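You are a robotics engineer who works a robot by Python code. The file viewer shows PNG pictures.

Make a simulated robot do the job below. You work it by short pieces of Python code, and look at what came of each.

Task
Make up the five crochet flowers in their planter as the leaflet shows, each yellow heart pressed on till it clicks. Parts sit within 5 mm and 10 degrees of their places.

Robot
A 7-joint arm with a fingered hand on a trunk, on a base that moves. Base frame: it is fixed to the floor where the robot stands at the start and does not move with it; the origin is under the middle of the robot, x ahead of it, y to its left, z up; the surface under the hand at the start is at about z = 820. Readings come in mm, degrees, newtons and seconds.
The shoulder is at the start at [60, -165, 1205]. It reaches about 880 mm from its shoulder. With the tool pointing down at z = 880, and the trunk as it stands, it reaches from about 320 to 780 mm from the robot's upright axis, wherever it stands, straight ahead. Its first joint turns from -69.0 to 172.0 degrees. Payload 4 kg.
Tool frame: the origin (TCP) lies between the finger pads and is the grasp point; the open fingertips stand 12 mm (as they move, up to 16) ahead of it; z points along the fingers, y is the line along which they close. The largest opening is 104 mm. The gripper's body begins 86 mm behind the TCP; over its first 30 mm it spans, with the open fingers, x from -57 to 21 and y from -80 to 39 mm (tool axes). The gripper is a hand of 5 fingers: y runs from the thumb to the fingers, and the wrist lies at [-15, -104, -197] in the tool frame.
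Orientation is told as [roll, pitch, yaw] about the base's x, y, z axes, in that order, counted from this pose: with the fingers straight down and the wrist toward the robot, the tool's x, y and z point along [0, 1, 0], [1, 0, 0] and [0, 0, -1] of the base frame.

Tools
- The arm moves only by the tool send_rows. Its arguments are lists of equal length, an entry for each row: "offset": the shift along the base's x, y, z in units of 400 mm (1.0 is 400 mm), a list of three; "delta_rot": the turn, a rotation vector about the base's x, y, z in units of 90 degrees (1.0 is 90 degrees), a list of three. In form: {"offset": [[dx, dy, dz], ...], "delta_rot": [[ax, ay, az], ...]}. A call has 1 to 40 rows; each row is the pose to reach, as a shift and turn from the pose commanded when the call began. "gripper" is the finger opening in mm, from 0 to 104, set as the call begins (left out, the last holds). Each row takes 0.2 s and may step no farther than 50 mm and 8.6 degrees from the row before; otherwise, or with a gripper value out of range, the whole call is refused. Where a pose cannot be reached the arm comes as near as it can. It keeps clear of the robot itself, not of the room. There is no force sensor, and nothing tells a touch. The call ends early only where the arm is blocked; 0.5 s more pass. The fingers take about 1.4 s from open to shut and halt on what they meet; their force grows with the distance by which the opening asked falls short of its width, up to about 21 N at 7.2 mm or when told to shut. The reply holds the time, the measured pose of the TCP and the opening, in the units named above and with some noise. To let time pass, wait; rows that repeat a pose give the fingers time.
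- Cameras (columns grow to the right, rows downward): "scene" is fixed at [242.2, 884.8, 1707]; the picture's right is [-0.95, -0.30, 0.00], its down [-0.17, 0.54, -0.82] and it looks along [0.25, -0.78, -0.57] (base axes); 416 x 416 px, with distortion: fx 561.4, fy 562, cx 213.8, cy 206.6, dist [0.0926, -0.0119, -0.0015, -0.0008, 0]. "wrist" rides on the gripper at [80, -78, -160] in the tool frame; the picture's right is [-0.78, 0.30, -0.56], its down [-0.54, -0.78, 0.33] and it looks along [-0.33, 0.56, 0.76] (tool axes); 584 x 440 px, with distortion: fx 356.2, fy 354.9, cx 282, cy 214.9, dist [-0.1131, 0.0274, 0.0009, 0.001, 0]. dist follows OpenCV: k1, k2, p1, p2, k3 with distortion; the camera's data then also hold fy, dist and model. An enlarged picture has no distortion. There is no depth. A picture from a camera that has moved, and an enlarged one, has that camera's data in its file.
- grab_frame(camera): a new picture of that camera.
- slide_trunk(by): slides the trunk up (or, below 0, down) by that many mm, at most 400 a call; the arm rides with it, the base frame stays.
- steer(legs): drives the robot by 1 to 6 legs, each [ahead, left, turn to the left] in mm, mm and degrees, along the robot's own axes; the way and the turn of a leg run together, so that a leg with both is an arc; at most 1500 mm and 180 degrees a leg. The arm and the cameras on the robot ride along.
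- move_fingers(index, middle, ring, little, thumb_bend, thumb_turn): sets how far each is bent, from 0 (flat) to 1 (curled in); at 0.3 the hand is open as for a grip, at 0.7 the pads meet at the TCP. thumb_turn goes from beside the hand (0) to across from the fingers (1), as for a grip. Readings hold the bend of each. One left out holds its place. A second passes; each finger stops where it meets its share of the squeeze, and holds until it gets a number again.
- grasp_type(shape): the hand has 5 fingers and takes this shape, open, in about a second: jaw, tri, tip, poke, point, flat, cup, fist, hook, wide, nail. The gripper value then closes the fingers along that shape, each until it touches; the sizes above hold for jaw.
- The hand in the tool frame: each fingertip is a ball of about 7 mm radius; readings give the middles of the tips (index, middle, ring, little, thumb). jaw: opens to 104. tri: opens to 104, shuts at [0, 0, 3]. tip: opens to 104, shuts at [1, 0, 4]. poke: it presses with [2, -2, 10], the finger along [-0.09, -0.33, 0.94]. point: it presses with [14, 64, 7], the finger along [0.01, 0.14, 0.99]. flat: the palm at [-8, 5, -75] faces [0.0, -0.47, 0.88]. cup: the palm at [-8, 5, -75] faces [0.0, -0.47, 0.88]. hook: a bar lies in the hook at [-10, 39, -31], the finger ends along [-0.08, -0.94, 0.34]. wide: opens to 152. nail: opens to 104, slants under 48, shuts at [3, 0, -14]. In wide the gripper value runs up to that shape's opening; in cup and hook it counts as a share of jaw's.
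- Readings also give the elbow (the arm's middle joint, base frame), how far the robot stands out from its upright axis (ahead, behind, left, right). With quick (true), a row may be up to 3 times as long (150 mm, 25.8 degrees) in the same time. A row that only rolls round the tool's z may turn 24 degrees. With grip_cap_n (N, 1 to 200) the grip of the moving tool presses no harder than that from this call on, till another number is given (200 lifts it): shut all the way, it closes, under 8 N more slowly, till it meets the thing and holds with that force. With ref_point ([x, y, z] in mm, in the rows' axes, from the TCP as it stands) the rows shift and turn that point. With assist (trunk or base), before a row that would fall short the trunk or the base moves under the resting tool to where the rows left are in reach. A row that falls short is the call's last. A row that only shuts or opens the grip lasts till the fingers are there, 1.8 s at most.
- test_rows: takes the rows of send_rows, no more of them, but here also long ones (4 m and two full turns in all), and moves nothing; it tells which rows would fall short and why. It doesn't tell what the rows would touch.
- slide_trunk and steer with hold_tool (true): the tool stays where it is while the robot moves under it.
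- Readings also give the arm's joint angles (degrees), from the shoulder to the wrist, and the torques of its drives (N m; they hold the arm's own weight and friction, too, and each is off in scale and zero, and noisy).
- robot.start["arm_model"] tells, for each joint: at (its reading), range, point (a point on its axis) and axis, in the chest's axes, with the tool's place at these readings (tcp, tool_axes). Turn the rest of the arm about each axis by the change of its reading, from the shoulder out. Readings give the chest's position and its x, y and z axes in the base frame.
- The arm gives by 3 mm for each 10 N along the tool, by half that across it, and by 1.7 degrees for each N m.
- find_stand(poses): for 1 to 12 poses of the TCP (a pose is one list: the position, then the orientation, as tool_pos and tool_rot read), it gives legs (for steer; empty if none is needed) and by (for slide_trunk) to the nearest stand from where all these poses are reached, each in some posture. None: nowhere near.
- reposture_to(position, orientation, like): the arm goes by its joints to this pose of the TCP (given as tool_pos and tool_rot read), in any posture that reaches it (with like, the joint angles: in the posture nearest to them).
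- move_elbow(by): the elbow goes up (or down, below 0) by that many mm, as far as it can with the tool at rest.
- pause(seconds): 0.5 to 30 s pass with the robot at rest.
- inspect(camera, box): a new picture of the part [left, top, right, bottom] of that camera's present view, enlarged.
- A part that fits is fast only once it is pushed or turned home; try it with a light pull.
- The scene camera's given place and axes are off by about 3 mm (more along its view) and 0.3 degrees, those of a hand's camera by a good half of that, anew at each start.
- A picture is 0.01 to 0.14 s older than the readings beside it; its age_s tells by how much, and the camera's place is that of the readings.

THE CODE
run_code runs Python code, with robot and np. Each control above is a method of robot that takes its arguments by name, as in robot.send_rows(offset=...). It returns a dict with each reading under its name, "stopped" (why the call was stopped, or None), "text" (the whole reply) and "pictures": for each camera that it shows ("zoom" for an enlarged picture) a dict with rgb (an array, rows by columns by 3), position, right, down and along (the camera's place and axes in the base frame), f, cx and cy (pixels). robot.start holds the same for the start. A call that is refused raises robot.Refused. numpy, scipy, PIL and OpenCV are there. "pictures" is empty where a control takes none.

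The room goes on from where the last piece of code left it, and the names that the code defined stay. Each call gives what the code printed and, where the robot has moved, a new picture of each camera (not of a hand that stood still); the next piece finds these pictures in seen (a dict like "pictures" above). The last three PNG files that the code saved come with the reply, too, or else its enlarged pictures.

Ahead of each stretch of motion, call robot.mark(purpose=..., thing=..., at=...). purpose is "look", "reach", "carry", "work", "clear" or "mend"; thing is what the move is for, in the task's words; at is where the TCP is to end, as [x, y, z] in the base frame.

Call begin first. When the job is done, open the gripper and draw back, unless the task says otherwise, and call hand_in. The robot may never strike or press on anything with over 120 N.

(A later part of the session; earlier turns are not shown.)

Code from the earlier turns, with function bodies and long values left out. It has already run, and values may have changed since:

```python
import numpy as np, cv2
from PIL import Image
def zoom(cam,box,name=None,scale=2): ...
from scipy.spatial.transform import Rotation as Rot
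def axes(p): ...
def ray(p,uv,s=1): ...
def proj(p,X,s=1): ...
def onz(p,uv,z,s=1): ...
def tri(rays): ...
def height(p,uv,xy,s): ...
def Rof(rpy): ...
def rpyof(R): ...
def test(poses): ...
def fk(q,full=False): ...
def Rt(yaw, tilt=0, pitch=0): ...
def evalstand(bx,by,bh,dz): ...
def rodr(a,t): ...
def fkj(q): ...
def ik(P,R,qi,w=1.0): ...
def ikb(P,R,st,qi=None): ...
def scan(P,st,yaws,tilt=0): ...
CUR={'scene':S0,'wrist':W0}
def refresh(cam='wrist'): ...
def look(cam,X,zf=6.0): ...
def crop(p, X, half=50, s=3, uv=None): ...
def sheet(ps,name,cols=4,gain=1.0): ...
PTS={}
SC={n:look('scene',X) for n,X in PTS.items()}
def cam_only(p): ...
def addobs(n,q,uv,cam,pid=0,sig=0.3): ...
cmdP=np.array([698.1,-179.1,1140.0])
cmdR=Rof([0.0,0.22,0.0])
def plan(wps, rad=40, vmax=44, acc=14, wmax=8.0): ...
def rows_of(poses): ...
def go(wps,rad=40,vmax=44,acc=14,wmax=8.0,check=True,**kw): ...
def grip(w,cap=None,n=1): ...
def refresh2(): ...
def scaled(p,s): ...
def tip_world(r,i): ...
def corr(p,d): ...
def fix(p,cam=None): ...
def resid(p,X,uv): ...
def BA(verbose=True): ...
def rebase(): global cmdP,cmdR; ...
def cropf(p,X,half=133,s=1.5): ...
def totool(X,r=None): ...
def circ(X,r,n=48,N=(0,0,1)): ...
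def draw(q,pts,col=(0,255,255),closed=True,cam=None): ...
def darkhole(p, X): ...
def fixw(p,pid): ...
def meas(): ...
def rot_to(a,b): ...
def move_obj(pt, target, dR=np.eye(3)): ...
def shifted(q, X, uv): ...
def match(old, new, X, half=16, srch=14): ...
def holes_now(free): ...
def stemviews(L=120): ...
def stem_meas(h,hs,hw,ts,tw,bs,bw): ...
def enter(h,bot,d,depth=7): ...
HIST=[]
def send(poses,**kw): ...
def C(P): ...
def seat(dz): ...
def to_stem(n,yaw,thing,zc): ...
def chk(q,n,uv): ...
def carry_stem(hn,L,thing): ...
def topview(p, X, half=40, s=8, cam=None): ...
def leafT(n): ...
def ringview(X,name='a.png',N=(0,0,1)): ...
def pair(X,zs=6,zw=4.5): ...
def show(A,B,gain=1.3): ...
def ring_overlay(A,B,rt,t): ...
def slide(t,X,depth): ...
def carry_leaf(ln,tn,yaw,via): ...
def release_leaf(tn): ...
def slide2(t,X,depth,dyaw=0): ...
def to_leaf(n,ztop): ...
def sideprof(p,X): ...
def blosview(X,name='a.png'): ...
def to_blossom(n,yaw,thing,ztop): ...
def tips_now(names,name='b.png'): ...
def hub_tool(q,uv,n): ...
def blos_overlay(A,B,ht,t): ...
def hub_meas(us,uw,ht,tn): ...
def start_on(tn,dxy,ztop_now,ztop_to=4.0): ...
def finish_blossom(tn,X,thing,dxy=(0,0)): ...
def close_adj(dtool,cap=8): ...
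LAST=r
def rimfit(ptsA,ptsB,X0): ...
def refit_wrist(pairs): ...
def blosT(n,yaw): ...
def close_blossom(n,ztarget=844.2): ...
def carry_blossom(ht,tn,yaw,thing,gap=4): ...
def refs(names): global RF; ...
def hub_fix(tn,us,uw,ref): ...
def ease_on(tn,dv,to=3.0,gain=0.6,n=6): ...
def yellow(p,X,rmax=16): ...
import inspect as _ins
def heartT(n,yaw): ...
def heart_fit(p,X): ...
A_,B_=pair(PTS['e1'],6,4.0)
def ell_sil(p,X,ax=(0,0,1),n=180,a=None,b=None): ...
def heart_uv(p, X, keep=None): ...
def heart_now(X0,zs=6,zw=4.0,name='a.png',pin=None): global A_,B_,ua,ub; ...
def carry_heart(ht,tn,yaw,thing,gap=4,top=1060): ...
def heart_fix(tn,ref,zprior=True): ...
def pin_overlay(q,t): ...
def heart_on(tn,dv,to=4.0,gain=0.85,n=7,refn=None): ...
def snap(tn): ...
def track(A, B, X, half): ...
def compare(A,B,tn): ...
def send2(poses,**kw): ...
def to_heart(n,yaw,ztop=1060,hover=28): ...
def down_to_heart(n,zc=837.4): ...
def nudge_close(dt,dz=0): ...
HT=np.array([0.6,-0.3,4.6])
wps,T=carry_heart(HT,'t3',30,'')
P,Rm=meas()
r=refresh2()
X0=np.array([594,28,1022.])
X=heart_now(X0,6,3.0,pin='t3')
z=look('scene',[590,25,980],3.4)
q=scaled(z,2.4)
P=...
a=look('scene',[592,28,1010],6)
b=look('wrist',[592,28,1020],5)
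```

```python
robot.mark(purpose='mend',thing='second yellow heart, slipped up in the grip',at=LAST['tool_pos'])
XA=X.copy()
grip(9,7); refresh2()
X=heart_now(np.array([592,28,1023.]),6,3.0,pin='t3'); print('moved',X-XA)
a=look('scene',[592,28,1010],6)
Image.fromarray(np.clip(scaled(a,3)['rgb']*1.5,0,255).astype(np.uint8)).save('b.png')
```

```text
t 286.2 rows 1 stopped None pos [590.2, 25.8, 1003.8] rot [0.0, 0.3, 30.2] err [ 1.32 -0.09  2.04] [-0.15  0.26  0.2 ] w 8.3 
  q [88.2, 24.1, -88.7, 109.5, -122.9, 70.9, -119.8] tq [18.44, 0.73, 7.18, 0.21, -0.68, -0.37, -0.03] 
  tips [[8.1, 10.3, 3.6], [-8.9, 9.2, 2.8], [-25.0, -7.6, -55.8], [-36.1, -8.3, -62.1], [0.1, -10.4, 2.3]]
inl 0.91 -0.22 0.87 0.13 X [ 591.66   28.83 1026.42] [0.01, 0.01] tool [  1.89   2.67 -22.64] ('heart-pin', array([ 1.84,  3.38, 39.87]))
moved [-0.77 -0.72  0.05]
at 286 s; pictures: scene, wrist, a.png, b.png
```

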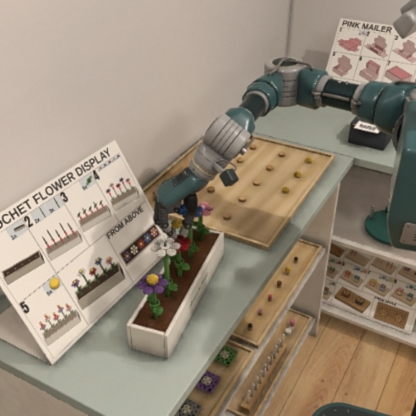

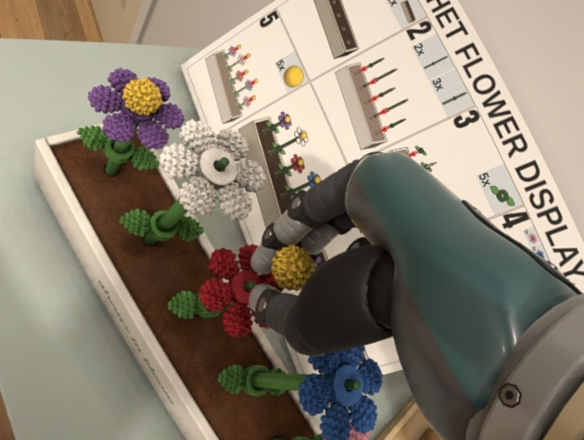

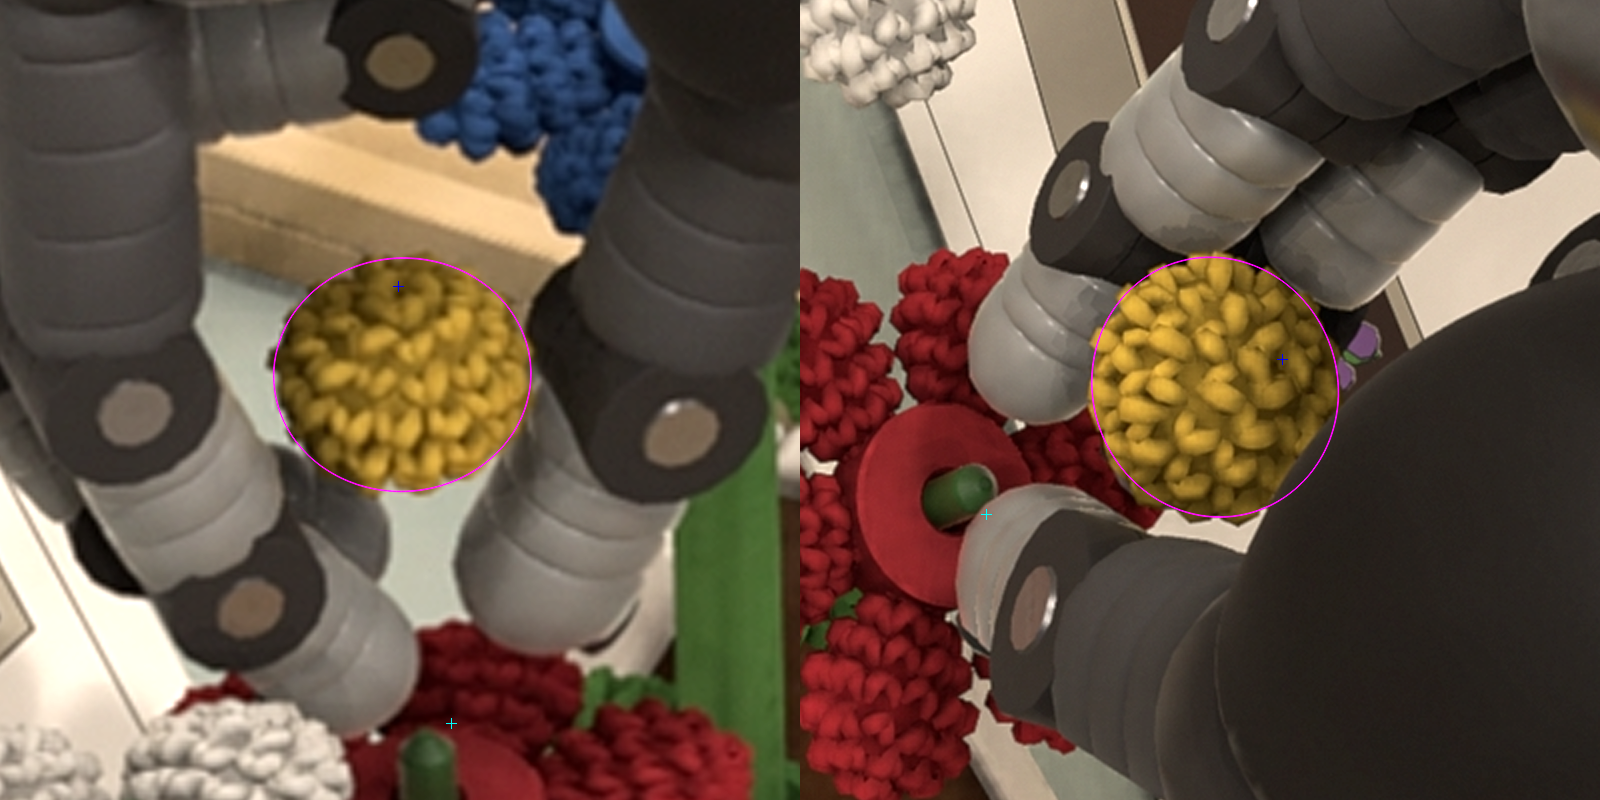

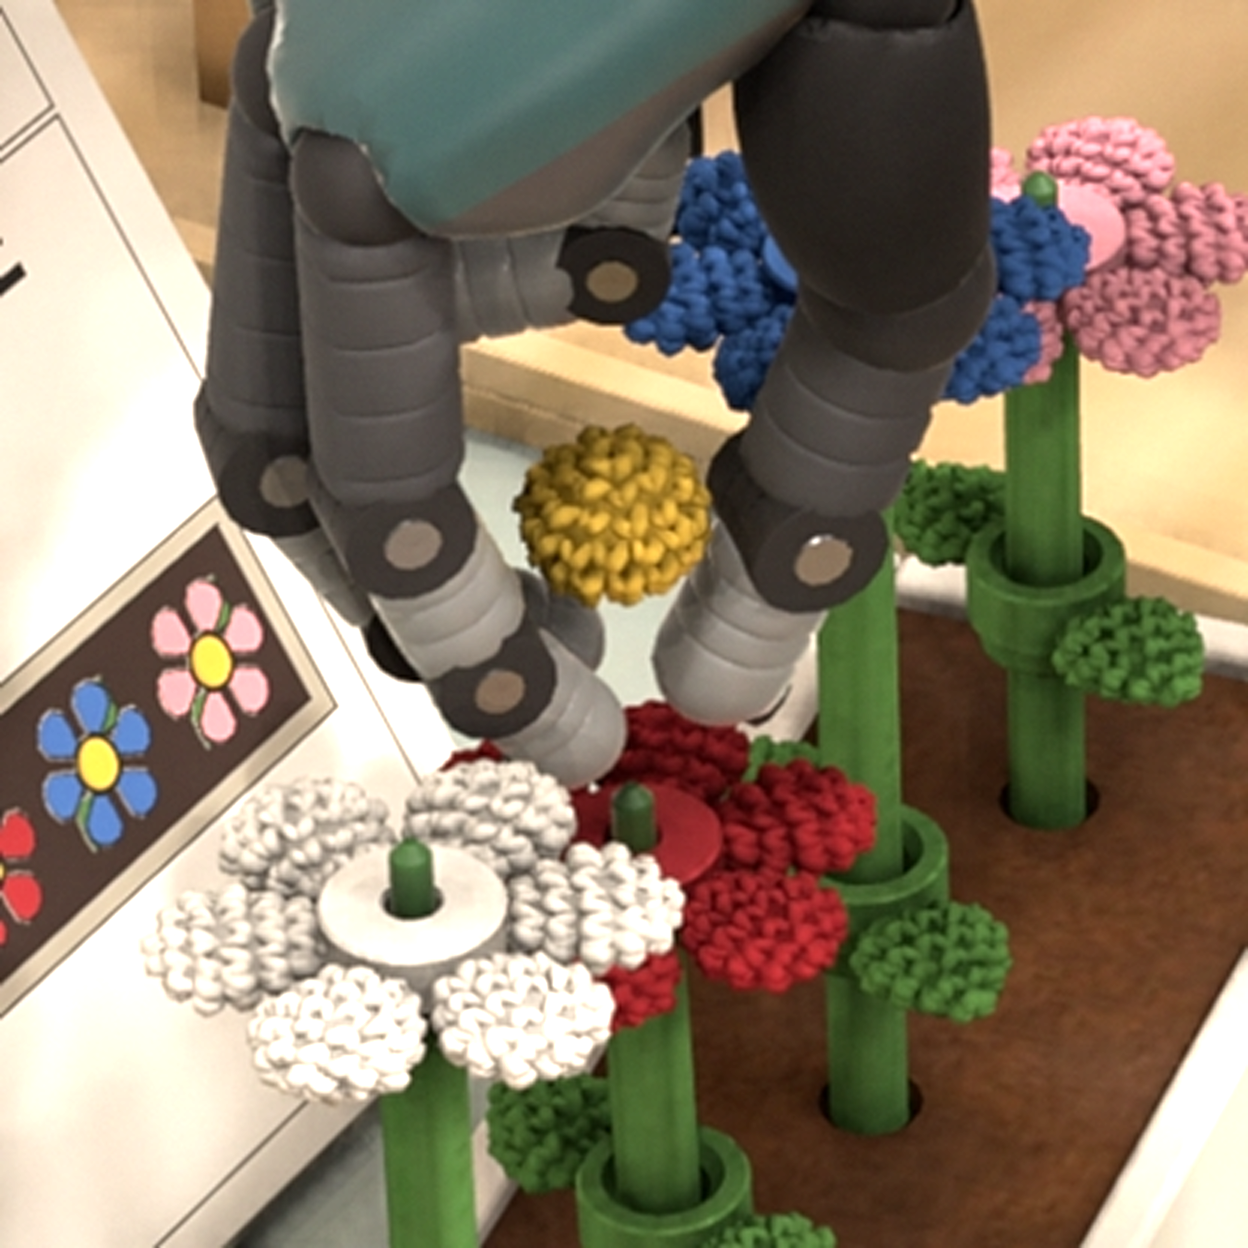

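```python
robot.mark(purpose='mend',thing='second yellow heart: grip it anew',at=[590,25.6,1030.6])
P0=cmdP.copy()
ps=[(P0.copy(),cmdR)]+plan([(P0+[0,-0.3,26.8],cmdR)],vmax=12,acc=5)
send(ps,gripper=32); refresh2()
X=heart_now(np.array([590,25.5,1026.4]),6,3.3,pin='t3')
a=look('scene',[592,28,1010],6)
Image.fromarray(np.clip(scaled(a,2)['rgb']*1.5,0,255).astype(np.uint8)).save('b.png')
sheet([cropf(dict(SC[n],cam='scene'),PTS[n],100,1.2) for n in ['b1','b2','b3','b4','b5','l1','s1','s3']],'c.png',4,1.2)
```

```text
t 288.3 rows 6 stopped None pos [591.9, 23.6, 1030.7] rot [0.0, 0.3, 30.2] err [ 3.02 -1.99  2.14] [-0.15  0.26  0.2 ] w 32.3 
  q [90.8, 24.1, -86.7, 109.3, -119.3, 72.7, -121.0] tq [18.94, 0.57, 7.43, -0.28, -0.61, -0.4, -0.06] 
  tips [[8.6, 23.1, 4.1], [-9.4, 22.9, 3.7], [-25.0, -7.6, -55.8], [-36.3, -8.1, -60.3], [0.2, -24.7, 3.5]]
inl 0.92 -0.27 1.0 -0.04 X [ 591.86   27.47 1025.12] [0.38, 0.38] tool [3.37 1.94 5.57] ('heart-pin', array([ 2.04,  2.02, 38.56]))
at 288 s; pictures: scene, wrist, a.png, b.png, c.png
```

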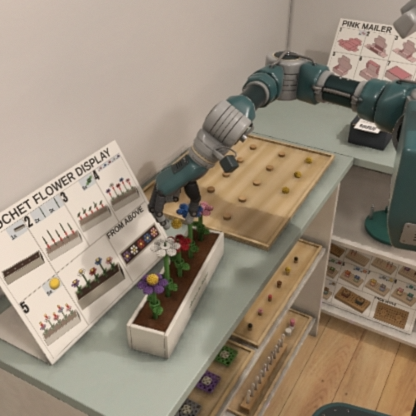

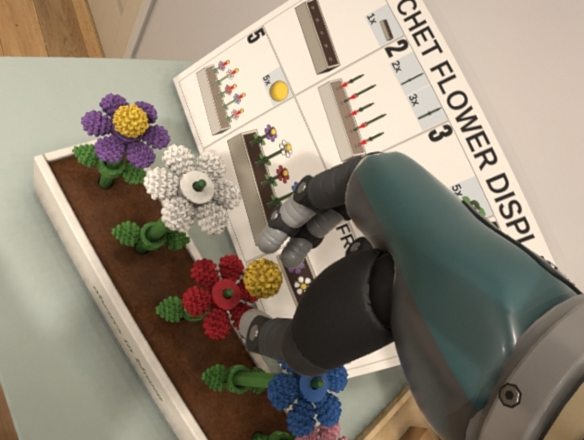

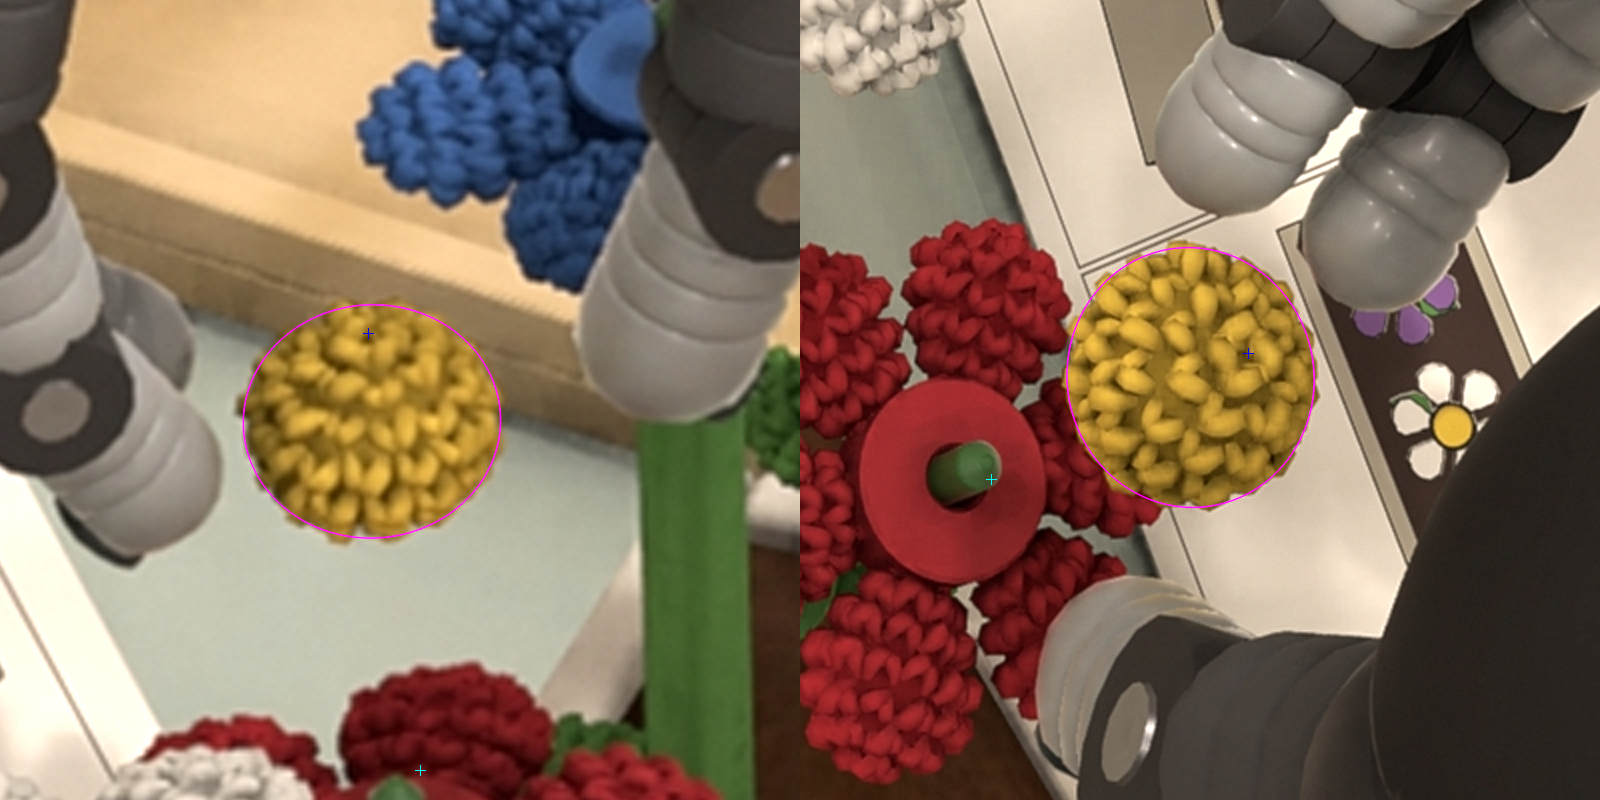

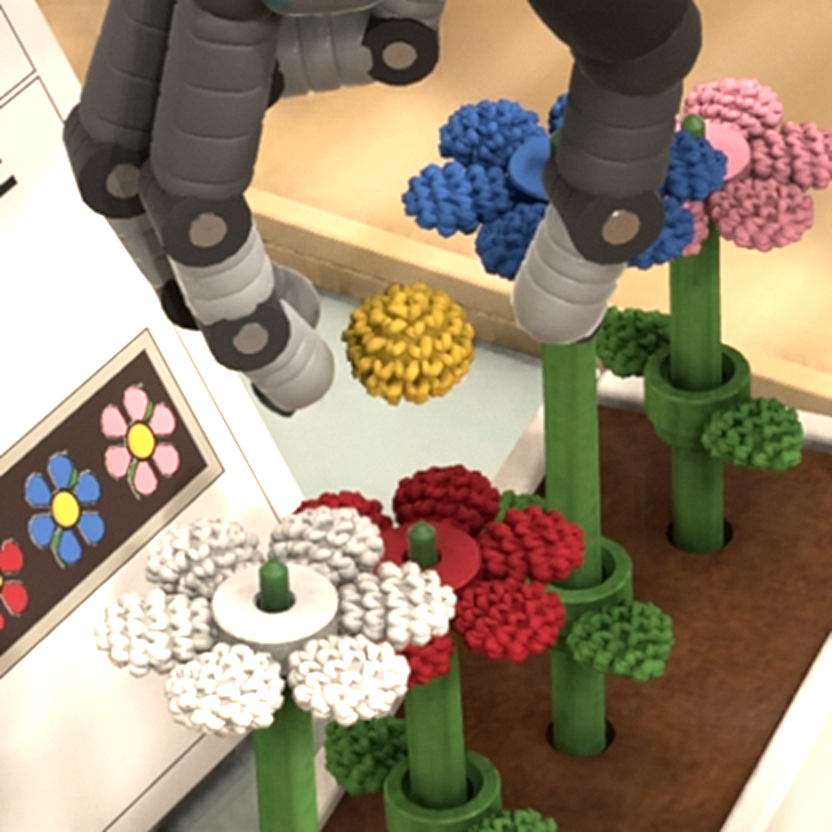

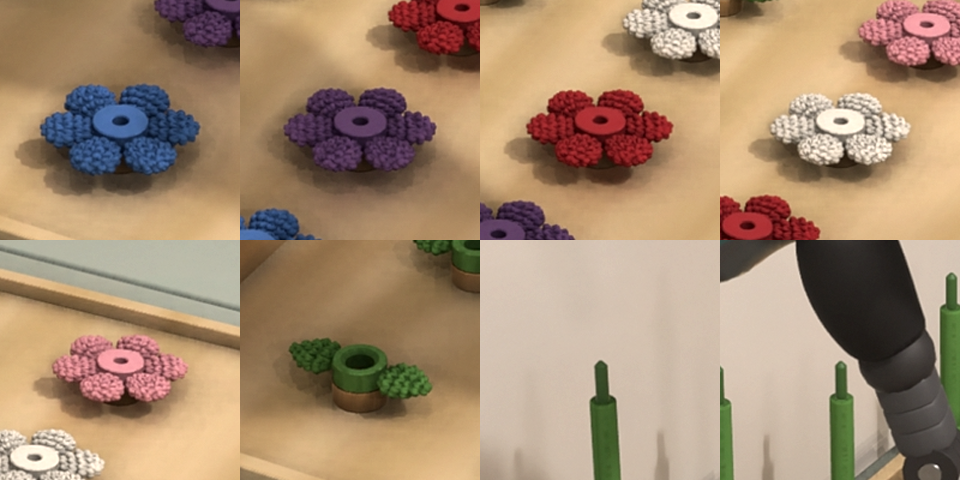

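```python
def snapat(X0):
    a=look('scene',X0,6); return fix(cropf(a,X0,130,3))
XM=np.array([590,26,1000.])
M0=snapat(XM)
X=nudge_close((2.4,1.4),-1.2)
M1=snapat(XM)
P0=cmdP.copy()
send([(P0+[0,0,z],cmdR) for z in (1.5,4,6)]); refresh2()
M2=snapat(XM)
t=PTS['t3']
def cmp3(A,B):
    print(' heart',track(A,B,HP,4.5),' red petals',track(A,B,t+[-21,0,-12],4),track(A,B,t+[-10,-18,-12],4))
HP=np.array([591.8,27.5,1026.])
cmp3(M0,M1); cmp3(M1,M2)
sheet([M1,M2],'a.png',2,1.4)
```

```text
t 289.0 rows 2 stopped None pos [590.7, 26.6, 1030.6] rot [0.0, 0.3, 30.2] err [ 1.82 -1.76  3.25] [-0.15  0.26  0.2 ] w 32.3 
  q [90.7, 23.7, -86.9, 109.1, -119.5, 72.7, -120.7] tq [18.23, 0.0, 7.14, -0.37, -0.72, -0.35, -0.05] 
  tips [[8.6, 23.1, 4.1], [-9.4, 22.9, 3.7], [-25.0, -7.6, -55.8], [-36.3, -8.1, -60.3], [0.2, -24.7, 3.5]]
t 290.3 rows 1 stopped None pos [590.8, 26.7, 1030.7] rot [0.0, 0.3, 30.2] err [ 1.92 -1.66  3.35] [-0.15  0.26  0.2 ] w 15.6 
  q [90.7, 23.7, -86.9, 109.1, -119.5, 72.7, -120.7] tq [17.85, 0.68, 6.88, 0.08, -0.78, -0.44, -0.05] 
  tips [[7.5, 15.0, 4.0], [-8.0, 14.8, 4.1], [-24.7, -6.4, -57.1], [-36.0, -8.2, -64.4], [0.3, -15.8, 2.7]]
inl 0.72 -0.21 0.83 0.07 X [ 590.86   28.35 1025.79] [0.31, 0.31] tool [1.4  0.91 4.9 ] 
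t 291.6 rows 3 stopped None pos [590.6, 26.6, 1035.3] rot [0.0, 0.3, 30.2] err [ 1.72 -1.76  1.95] [-0.15  0.26  0.2 ] w 14.1 
  q [91.2, 23.7, -86.5, 109.1, -118.8, 73.1, -120.9] tq [18.76, 0.02, 7.45, -0.51, -0.61, -0.33, 0.0] 
  tips [[8.3, 15.1, 3.5], [-9.9, 12.9, 4.1], [-25.1, -4.7, -65.1], [-37.4, -6.5, -70.3], [0.3, -15.8, 2.7]]
 heart (0.33, -0.28, 0.89)  red petals (-0.02, -0.89, 0.69) (0.92, -1.05, 0.74)
 heart (0.43, 5.82, 0.93)  red petals (0.27, 6.41, 0.75) (1.9, -0.0, 0.59)
at 292 s; pictures: scene, wrist, a.png
```

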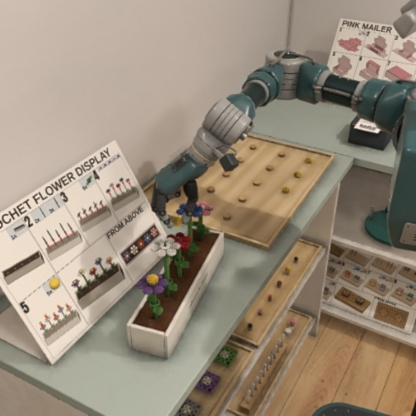

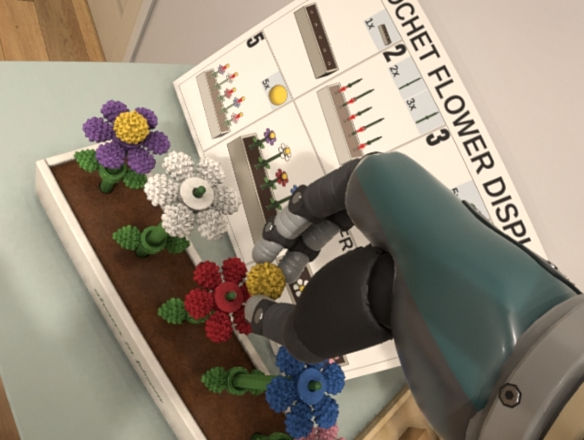

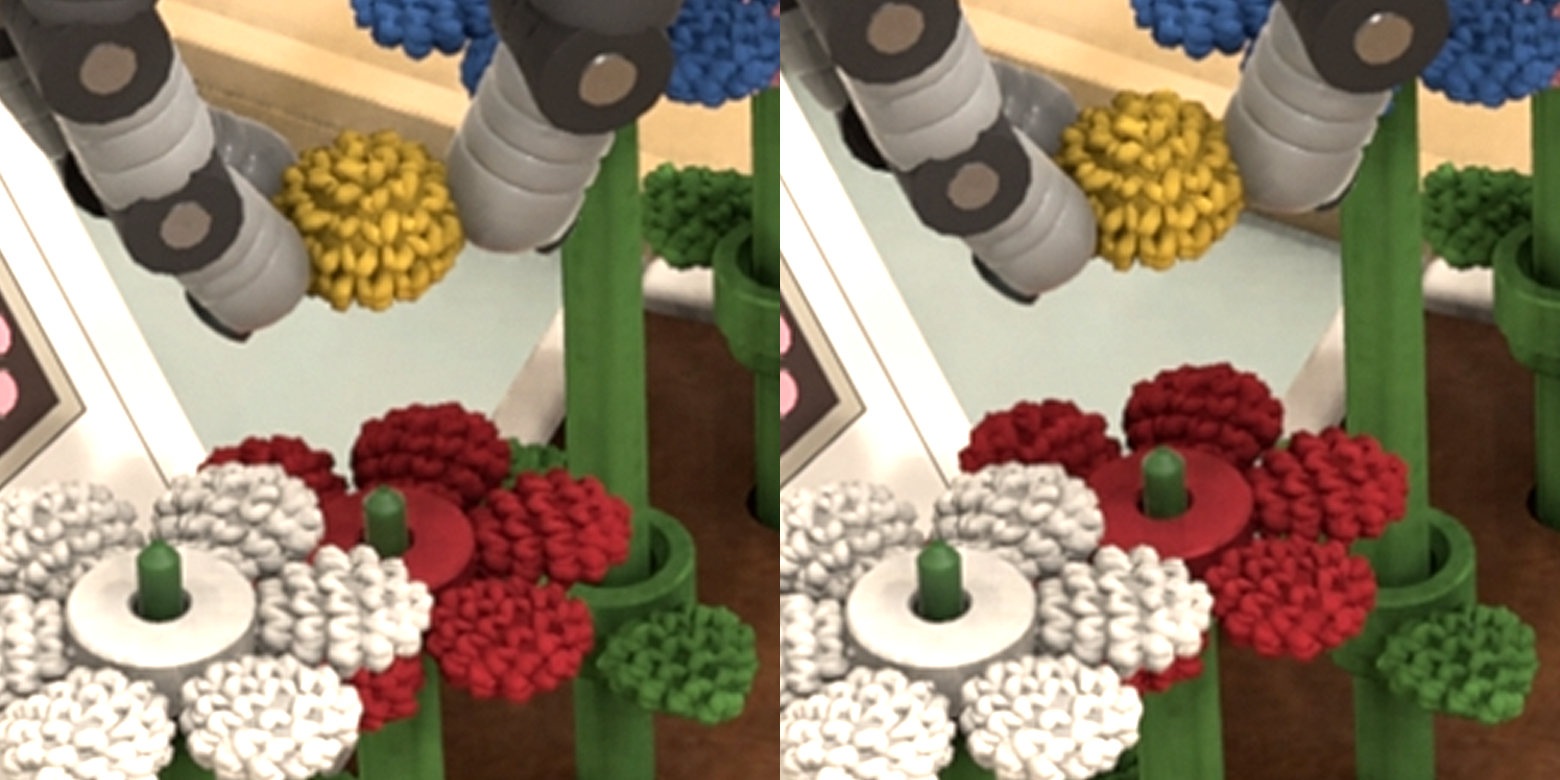

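```python
PL0=look('scene',[560,180,860],6); PL1=look('scene',[560,-130,880],6)
P,Rm=meas(); hc=np.array([0.9,0.5,4.7])
robot.mark(purpose='mend',thing='rock the second yellow heart loose from the red stem',at=[590.5,28,1031])
Hc=cmdP+cmdR@hc; R0=cmdR.copy(); H0=Hc.copy()
def about(H,R): return (H-R@hc,R)
ps=[about(H0+[-0.3,0,-2.5],R0),about(H0+[-0.6,0,-5],R0)]
for th in (2,5,8,10): ps.append(about(H0+[-0.6,0.5,-5],Rot.from_euler('x',-th,degrees=True).as_matrix()@R0))
print(test(ps)['text'][:30])
send(ps,gripper=0,grip_cap_n=16); refresh2()
M3=snapat(XM); cmp3(M1,M3)
X=heart_now(np.array([590.5,28,1026.5]),6,3.3,pin='t3')
sheet([M1,M3],'b.png',2,1.4)
def planter_shift():
    for Z,Xp in ((PL0,[560,180,860]),(PL1,[560,-130,880])):
        N=look('scene',Xp,6); g=lambda p:p['rgb'].astype(np.float32).sum(2)
        print('planter',track(fix(scaled(Z,2),'scene'),fix(scaled(N,2),'scene'),[553,193,886] if Xp[1]>0 else [545,-143,886],10),end=' ')
    print()
planter_shift()
```

```text
every row is in reach
fingerti
t 293.2 rows 6 stopped None pos [590.0, 28.6, 1031.3] rot [-8.5, 5.2, 29.8] err [ 1.72 -1.1   2.84] [ 0.11  5.47 29.71] w 13.6 
  q [94.4, 17.6, -89.3, 104.9, -116.6, 80.3, -123.2] tq [18.25, 0.76, 6.65, -0.08, -0.48, -0.04, -0.11] 
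  tips [[9.3, 14.2, 2.8], [-9.3, 12.5, 4.4], [-25.1, -4.7, -65.1], [-37.4, -6.5, -70.3], [-0.2, -14.7, 2.4]]
 heart (1.05, 0.57, 0.92)  red petals (4.8, 0.6, 0.45) (2.29, -3.3, 0.62)
inl 0.65 -0.16 0.78 0.14 X [ 589.57   30.51 1028.7 ] [0.07, 0.07] tool [1.52 1.82 2.23] ('heart-pin', array([-0.25,  5.06, 42.14]))
planter (0.0, -0.0, 1.0) planter (0.0, -0.0, 0.99)
at 293 s; pictures: scene, wrist, a.png, b.png
```

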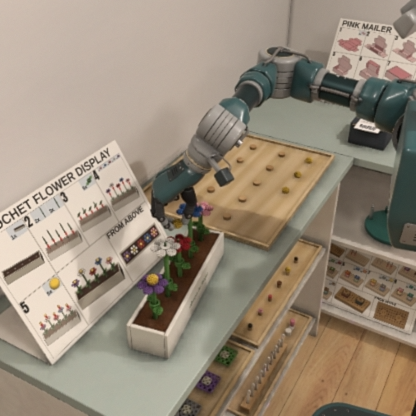

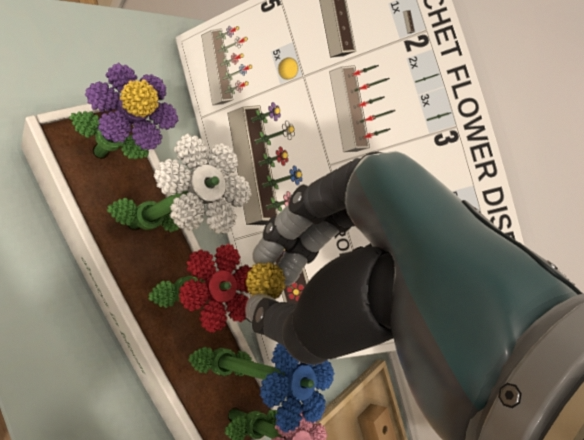

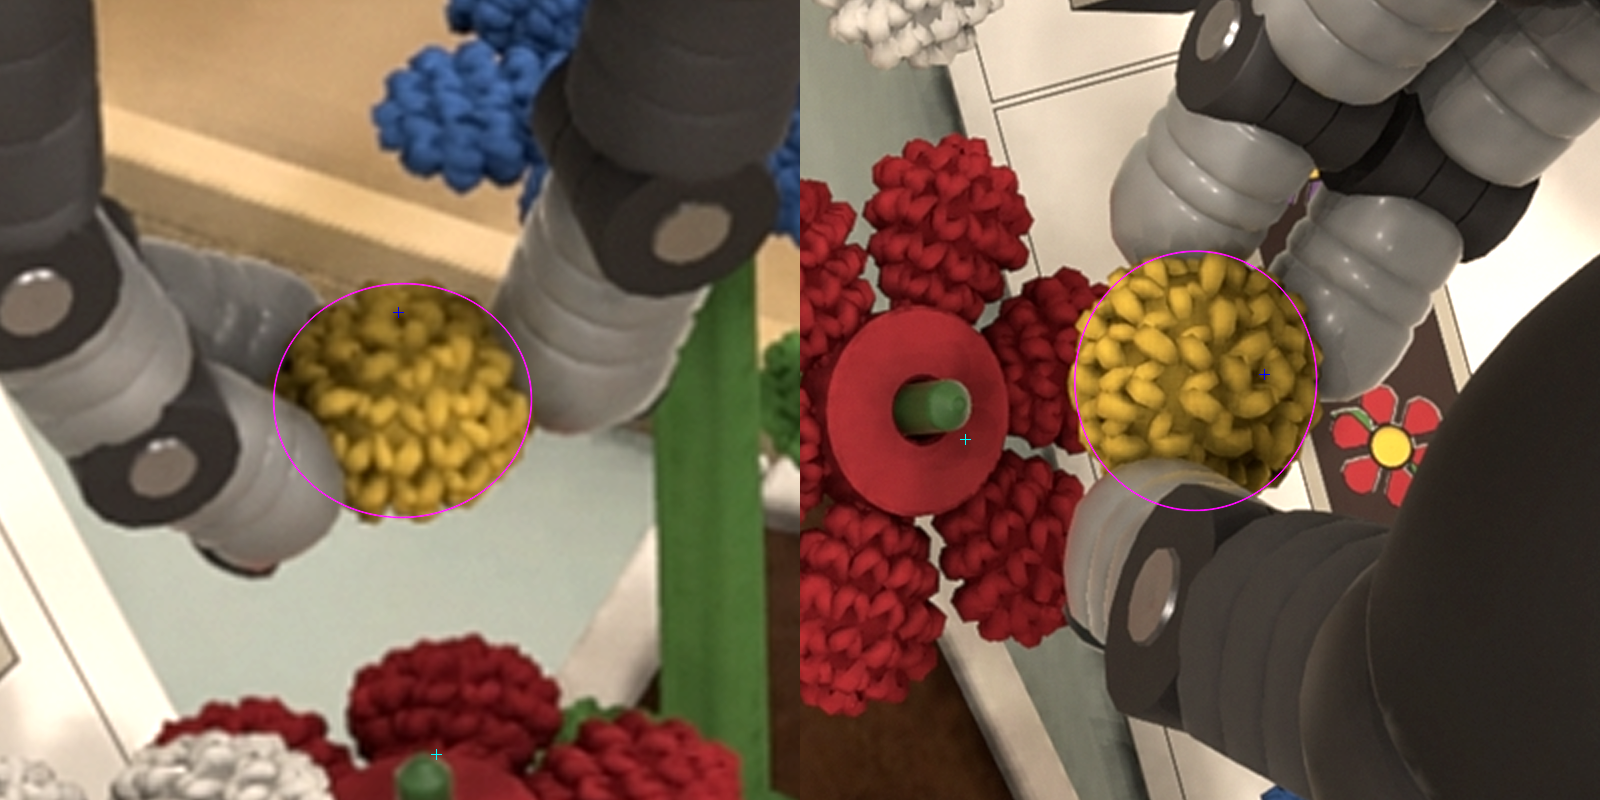

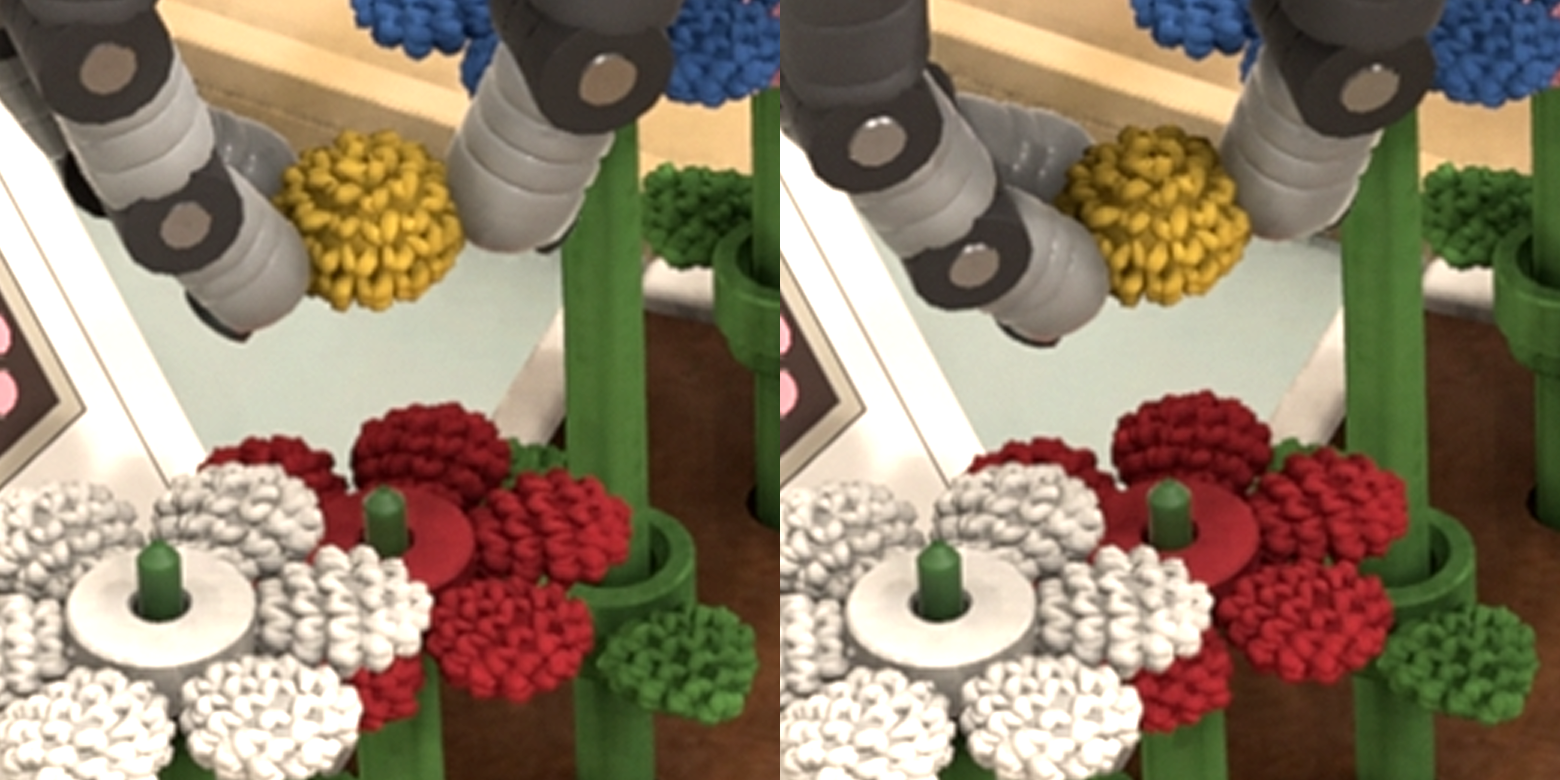

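```python
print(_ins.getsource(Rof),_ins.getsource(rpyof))
RH0=R0.copy()
R0=np.array([[0,1,0],[1,0,0],[0,0,-1.]]).T
print(Rot.from_matrix(Rof(LAST['tool_rot'])@cmdR.T).as_rotvec(degrees=True))
X=heart_now(np.array([590.5,28,1026.5]),6,3.3,pin='t3')
```

```text
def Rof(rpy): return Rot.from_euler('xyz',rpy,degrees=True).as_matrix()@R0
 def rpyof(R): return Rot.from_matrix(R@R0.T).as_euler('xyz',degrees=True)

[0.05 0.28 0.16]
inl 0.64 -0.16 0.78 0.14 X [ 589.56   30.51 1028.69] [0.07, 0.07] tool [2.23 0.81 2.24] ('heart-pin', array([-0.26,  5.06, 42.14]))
at 293 s; pictures: a.png
```

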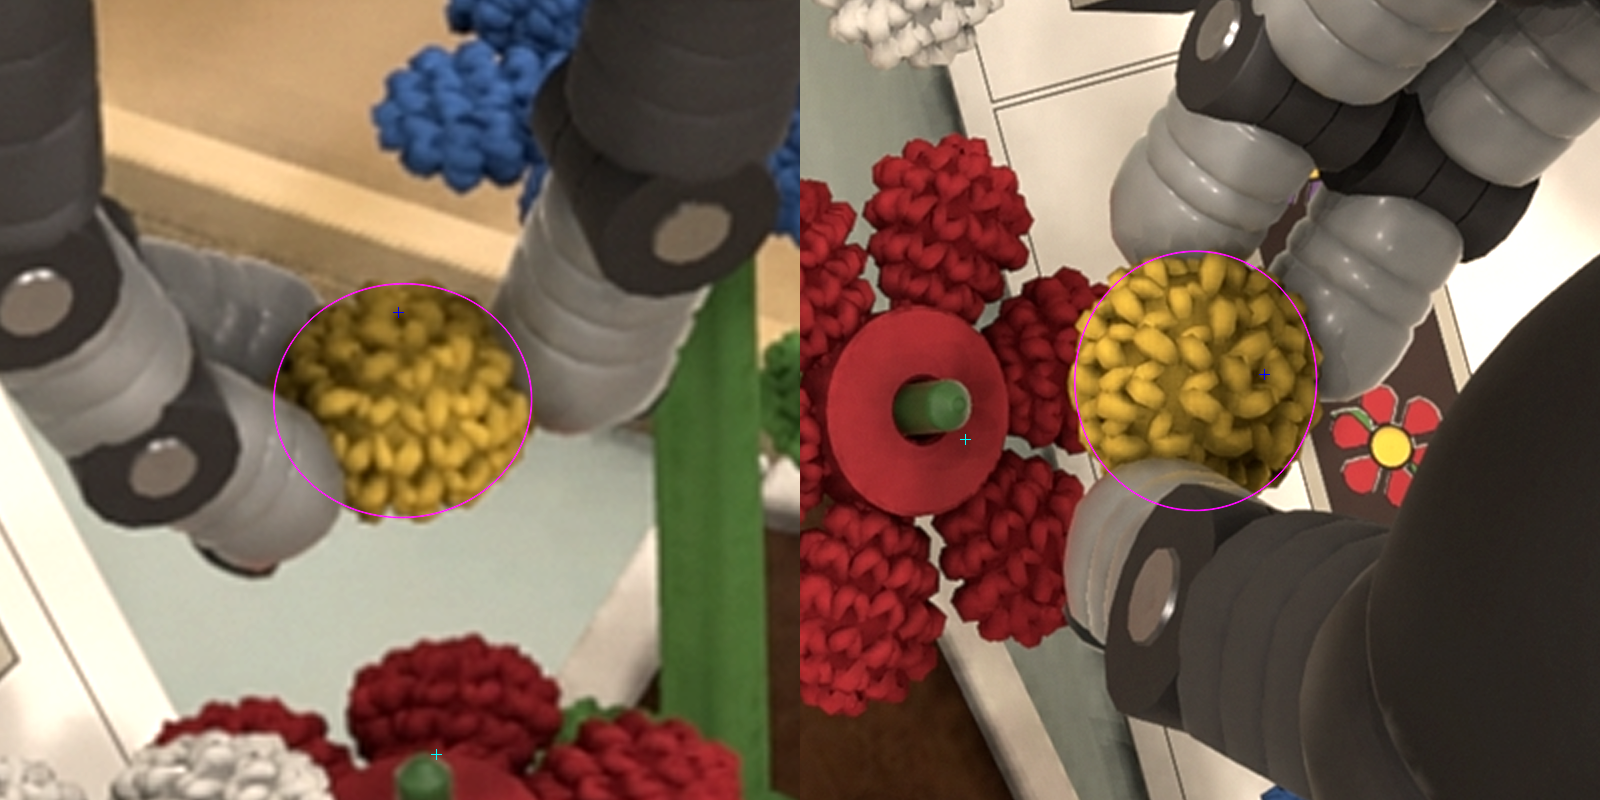

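```python
ps=[]
for th,dz,dy in ((11.5,-4.5,1.3),(13,-2.5,1.8),(14,-0.5,2.0),(14.5,0.5,2.0)): ps.append(about(H0+[-0.6,dy,dz],Rot.from_euler('x',-th,degrees=True).as_matrix()@RH0))
send(ps); refresh2()
M4=snapat(XM); cmp3(M3,M4)
X=heart_now(np.array([590.5,30,1031.5]),6,3.3,pin='t3')
sheet([M3,M4],'b.png',2,1.4); planter_shift()
```

```text
t 294.4 rows 4 stopped None pos [590.6, 29.7, 1035.8] rot [-12.8, 7.5, 29.3] err [ 2.32 -1.87  1.84] [-0.3   0.18  0.12] w 13.4 
  q [96.3, 14.4, -90.3, 102.5, -115.1, 83.8, -124.5] tq [19.31, 0.59, 6.96, -0.65, -0.79, -0.09, 0.01] 
  tips [[9.3, 14.2, 2.8], [-9.3, 12.5, 4.4], [-25.1, -4.7, -65.1], [-37.4, -6.5, -70.3], [-0.2, -14.7, 2.4]]
 heart (-0.86, 1.42, 0.87)  red petals (1.17, -0.0, 0.92) (1.18, -0.3, 0.94)
inl 0.71 -0.15 0.76 0.14 X [ 590.61   29.91 1032.08] [0.56, 0.56] tool [0.98 0.6  3.54] ('heart-pin', array([ 0.79,  4.45, 45.52]))
planter (0.0, -0.0, 1.0) planter (0.0, -0.0, 0.99)
at 294 s; pictures: scene, wrist, a.png, b.png
```

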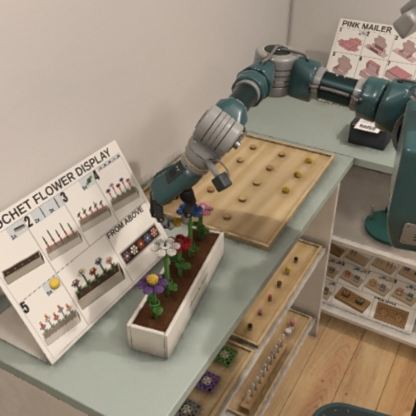

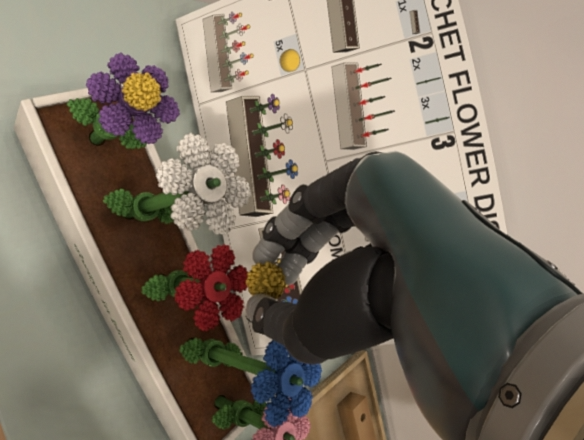

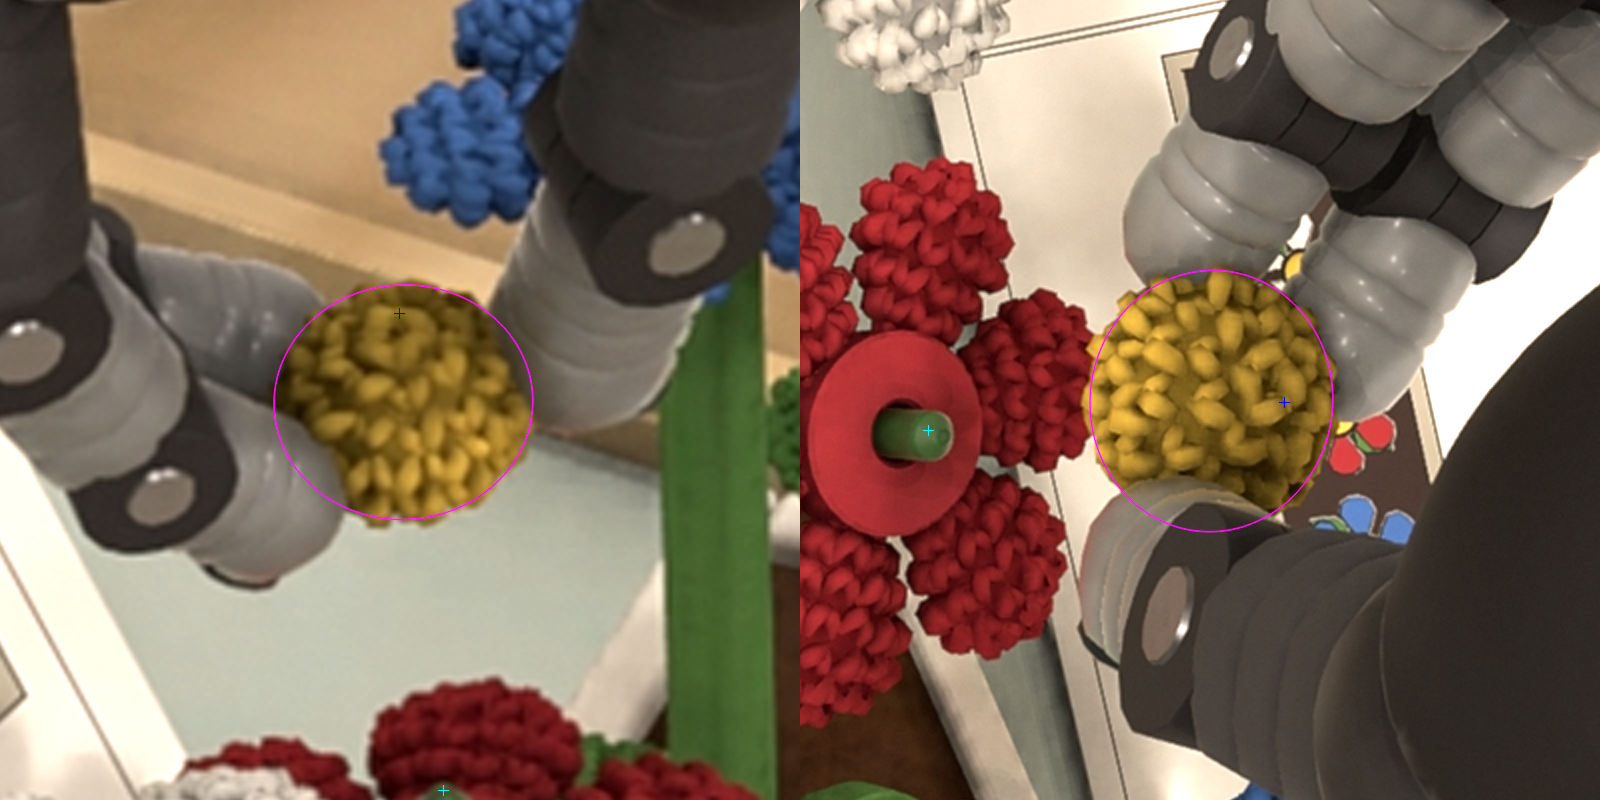

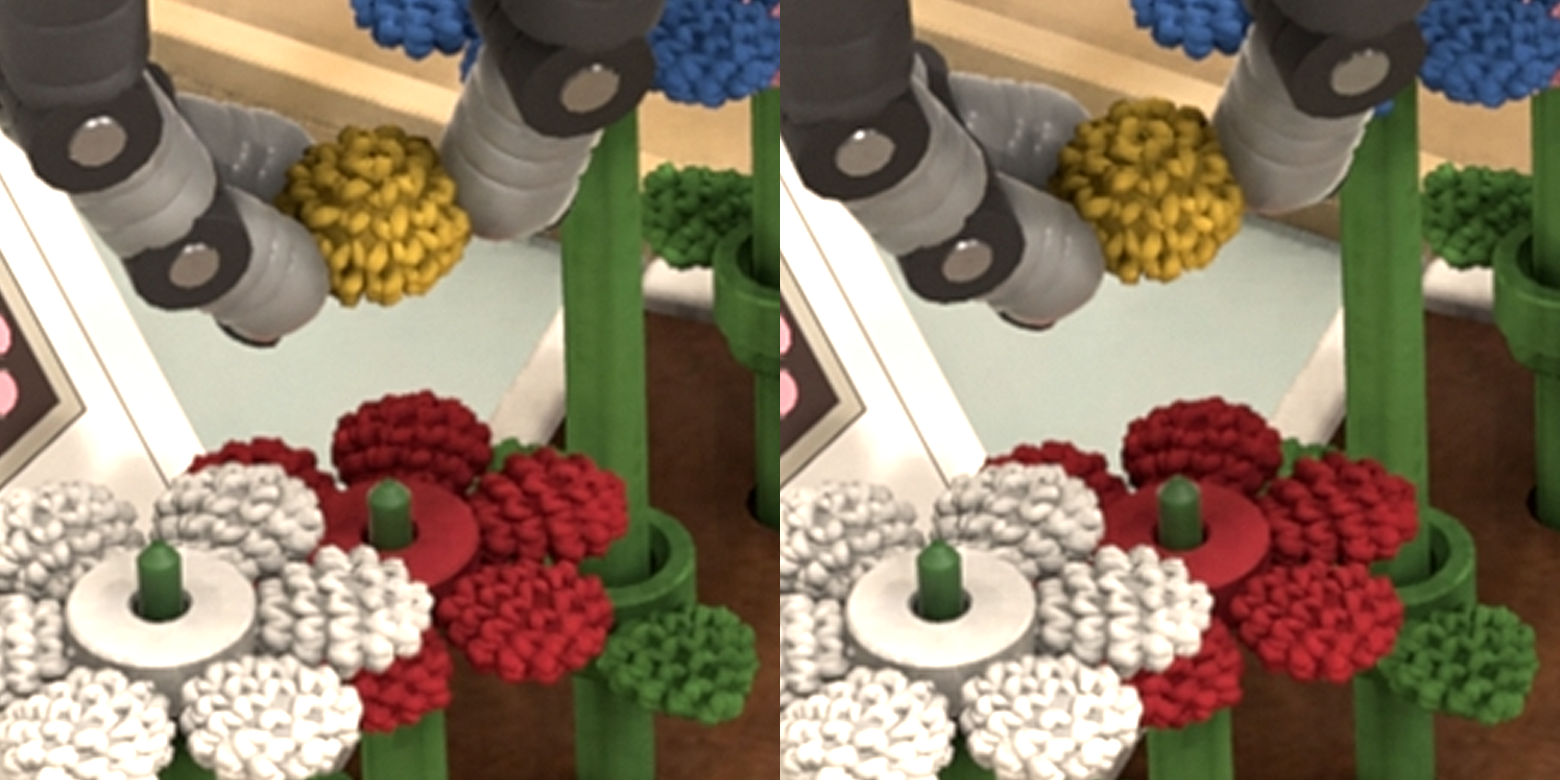

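```python
def heart_big(X0):
    global WB,wub
    b=look('wrist',X0,6); WB=fix(cropf(b,X0,150,3)); wub,S,k,m=heart_uv(WB,X0)
    q=dict(WB); q['rgb']=q['rgb'].copy(); cv2.polylines(q['rgb'],[np.round(S*16).astype(np.int32)],True,(255,0,255),1,cv2.LINE_AA,4)
    o,d=ray(q,wub); Xq=o+d*((X0-o)@d); draw(q,Xq+[0,0,9.3],(0,0,255))
    sheet([q],'b.png',1,1.7); return Xq
def heart_axis(Xq,uv,r=9.3):
    o,d=ray(WB,uv); f=o-Xq; bq=f@d; s=-bq-np.sqrt(bq*bq-(f@f-r*r)); ax=(o+d*s-Xq)/r
    print('axis',ax,'tilt',np.degrees(np.arccos(ax[2])),'in tool',meas()[1].T@ax); return ax
Xq=heart_big(X)
z=look('scene',[590,25,960],3.4); q=scaled(z,2.4); q['cam']='scene'
for n in ['t1','t2','t3','t4','t5']: draw(q,PTS[n])
Image.fromarray(q['rgb']).save('c.png')
```

```text
at 294 s; pictures: b.png, c.png
```

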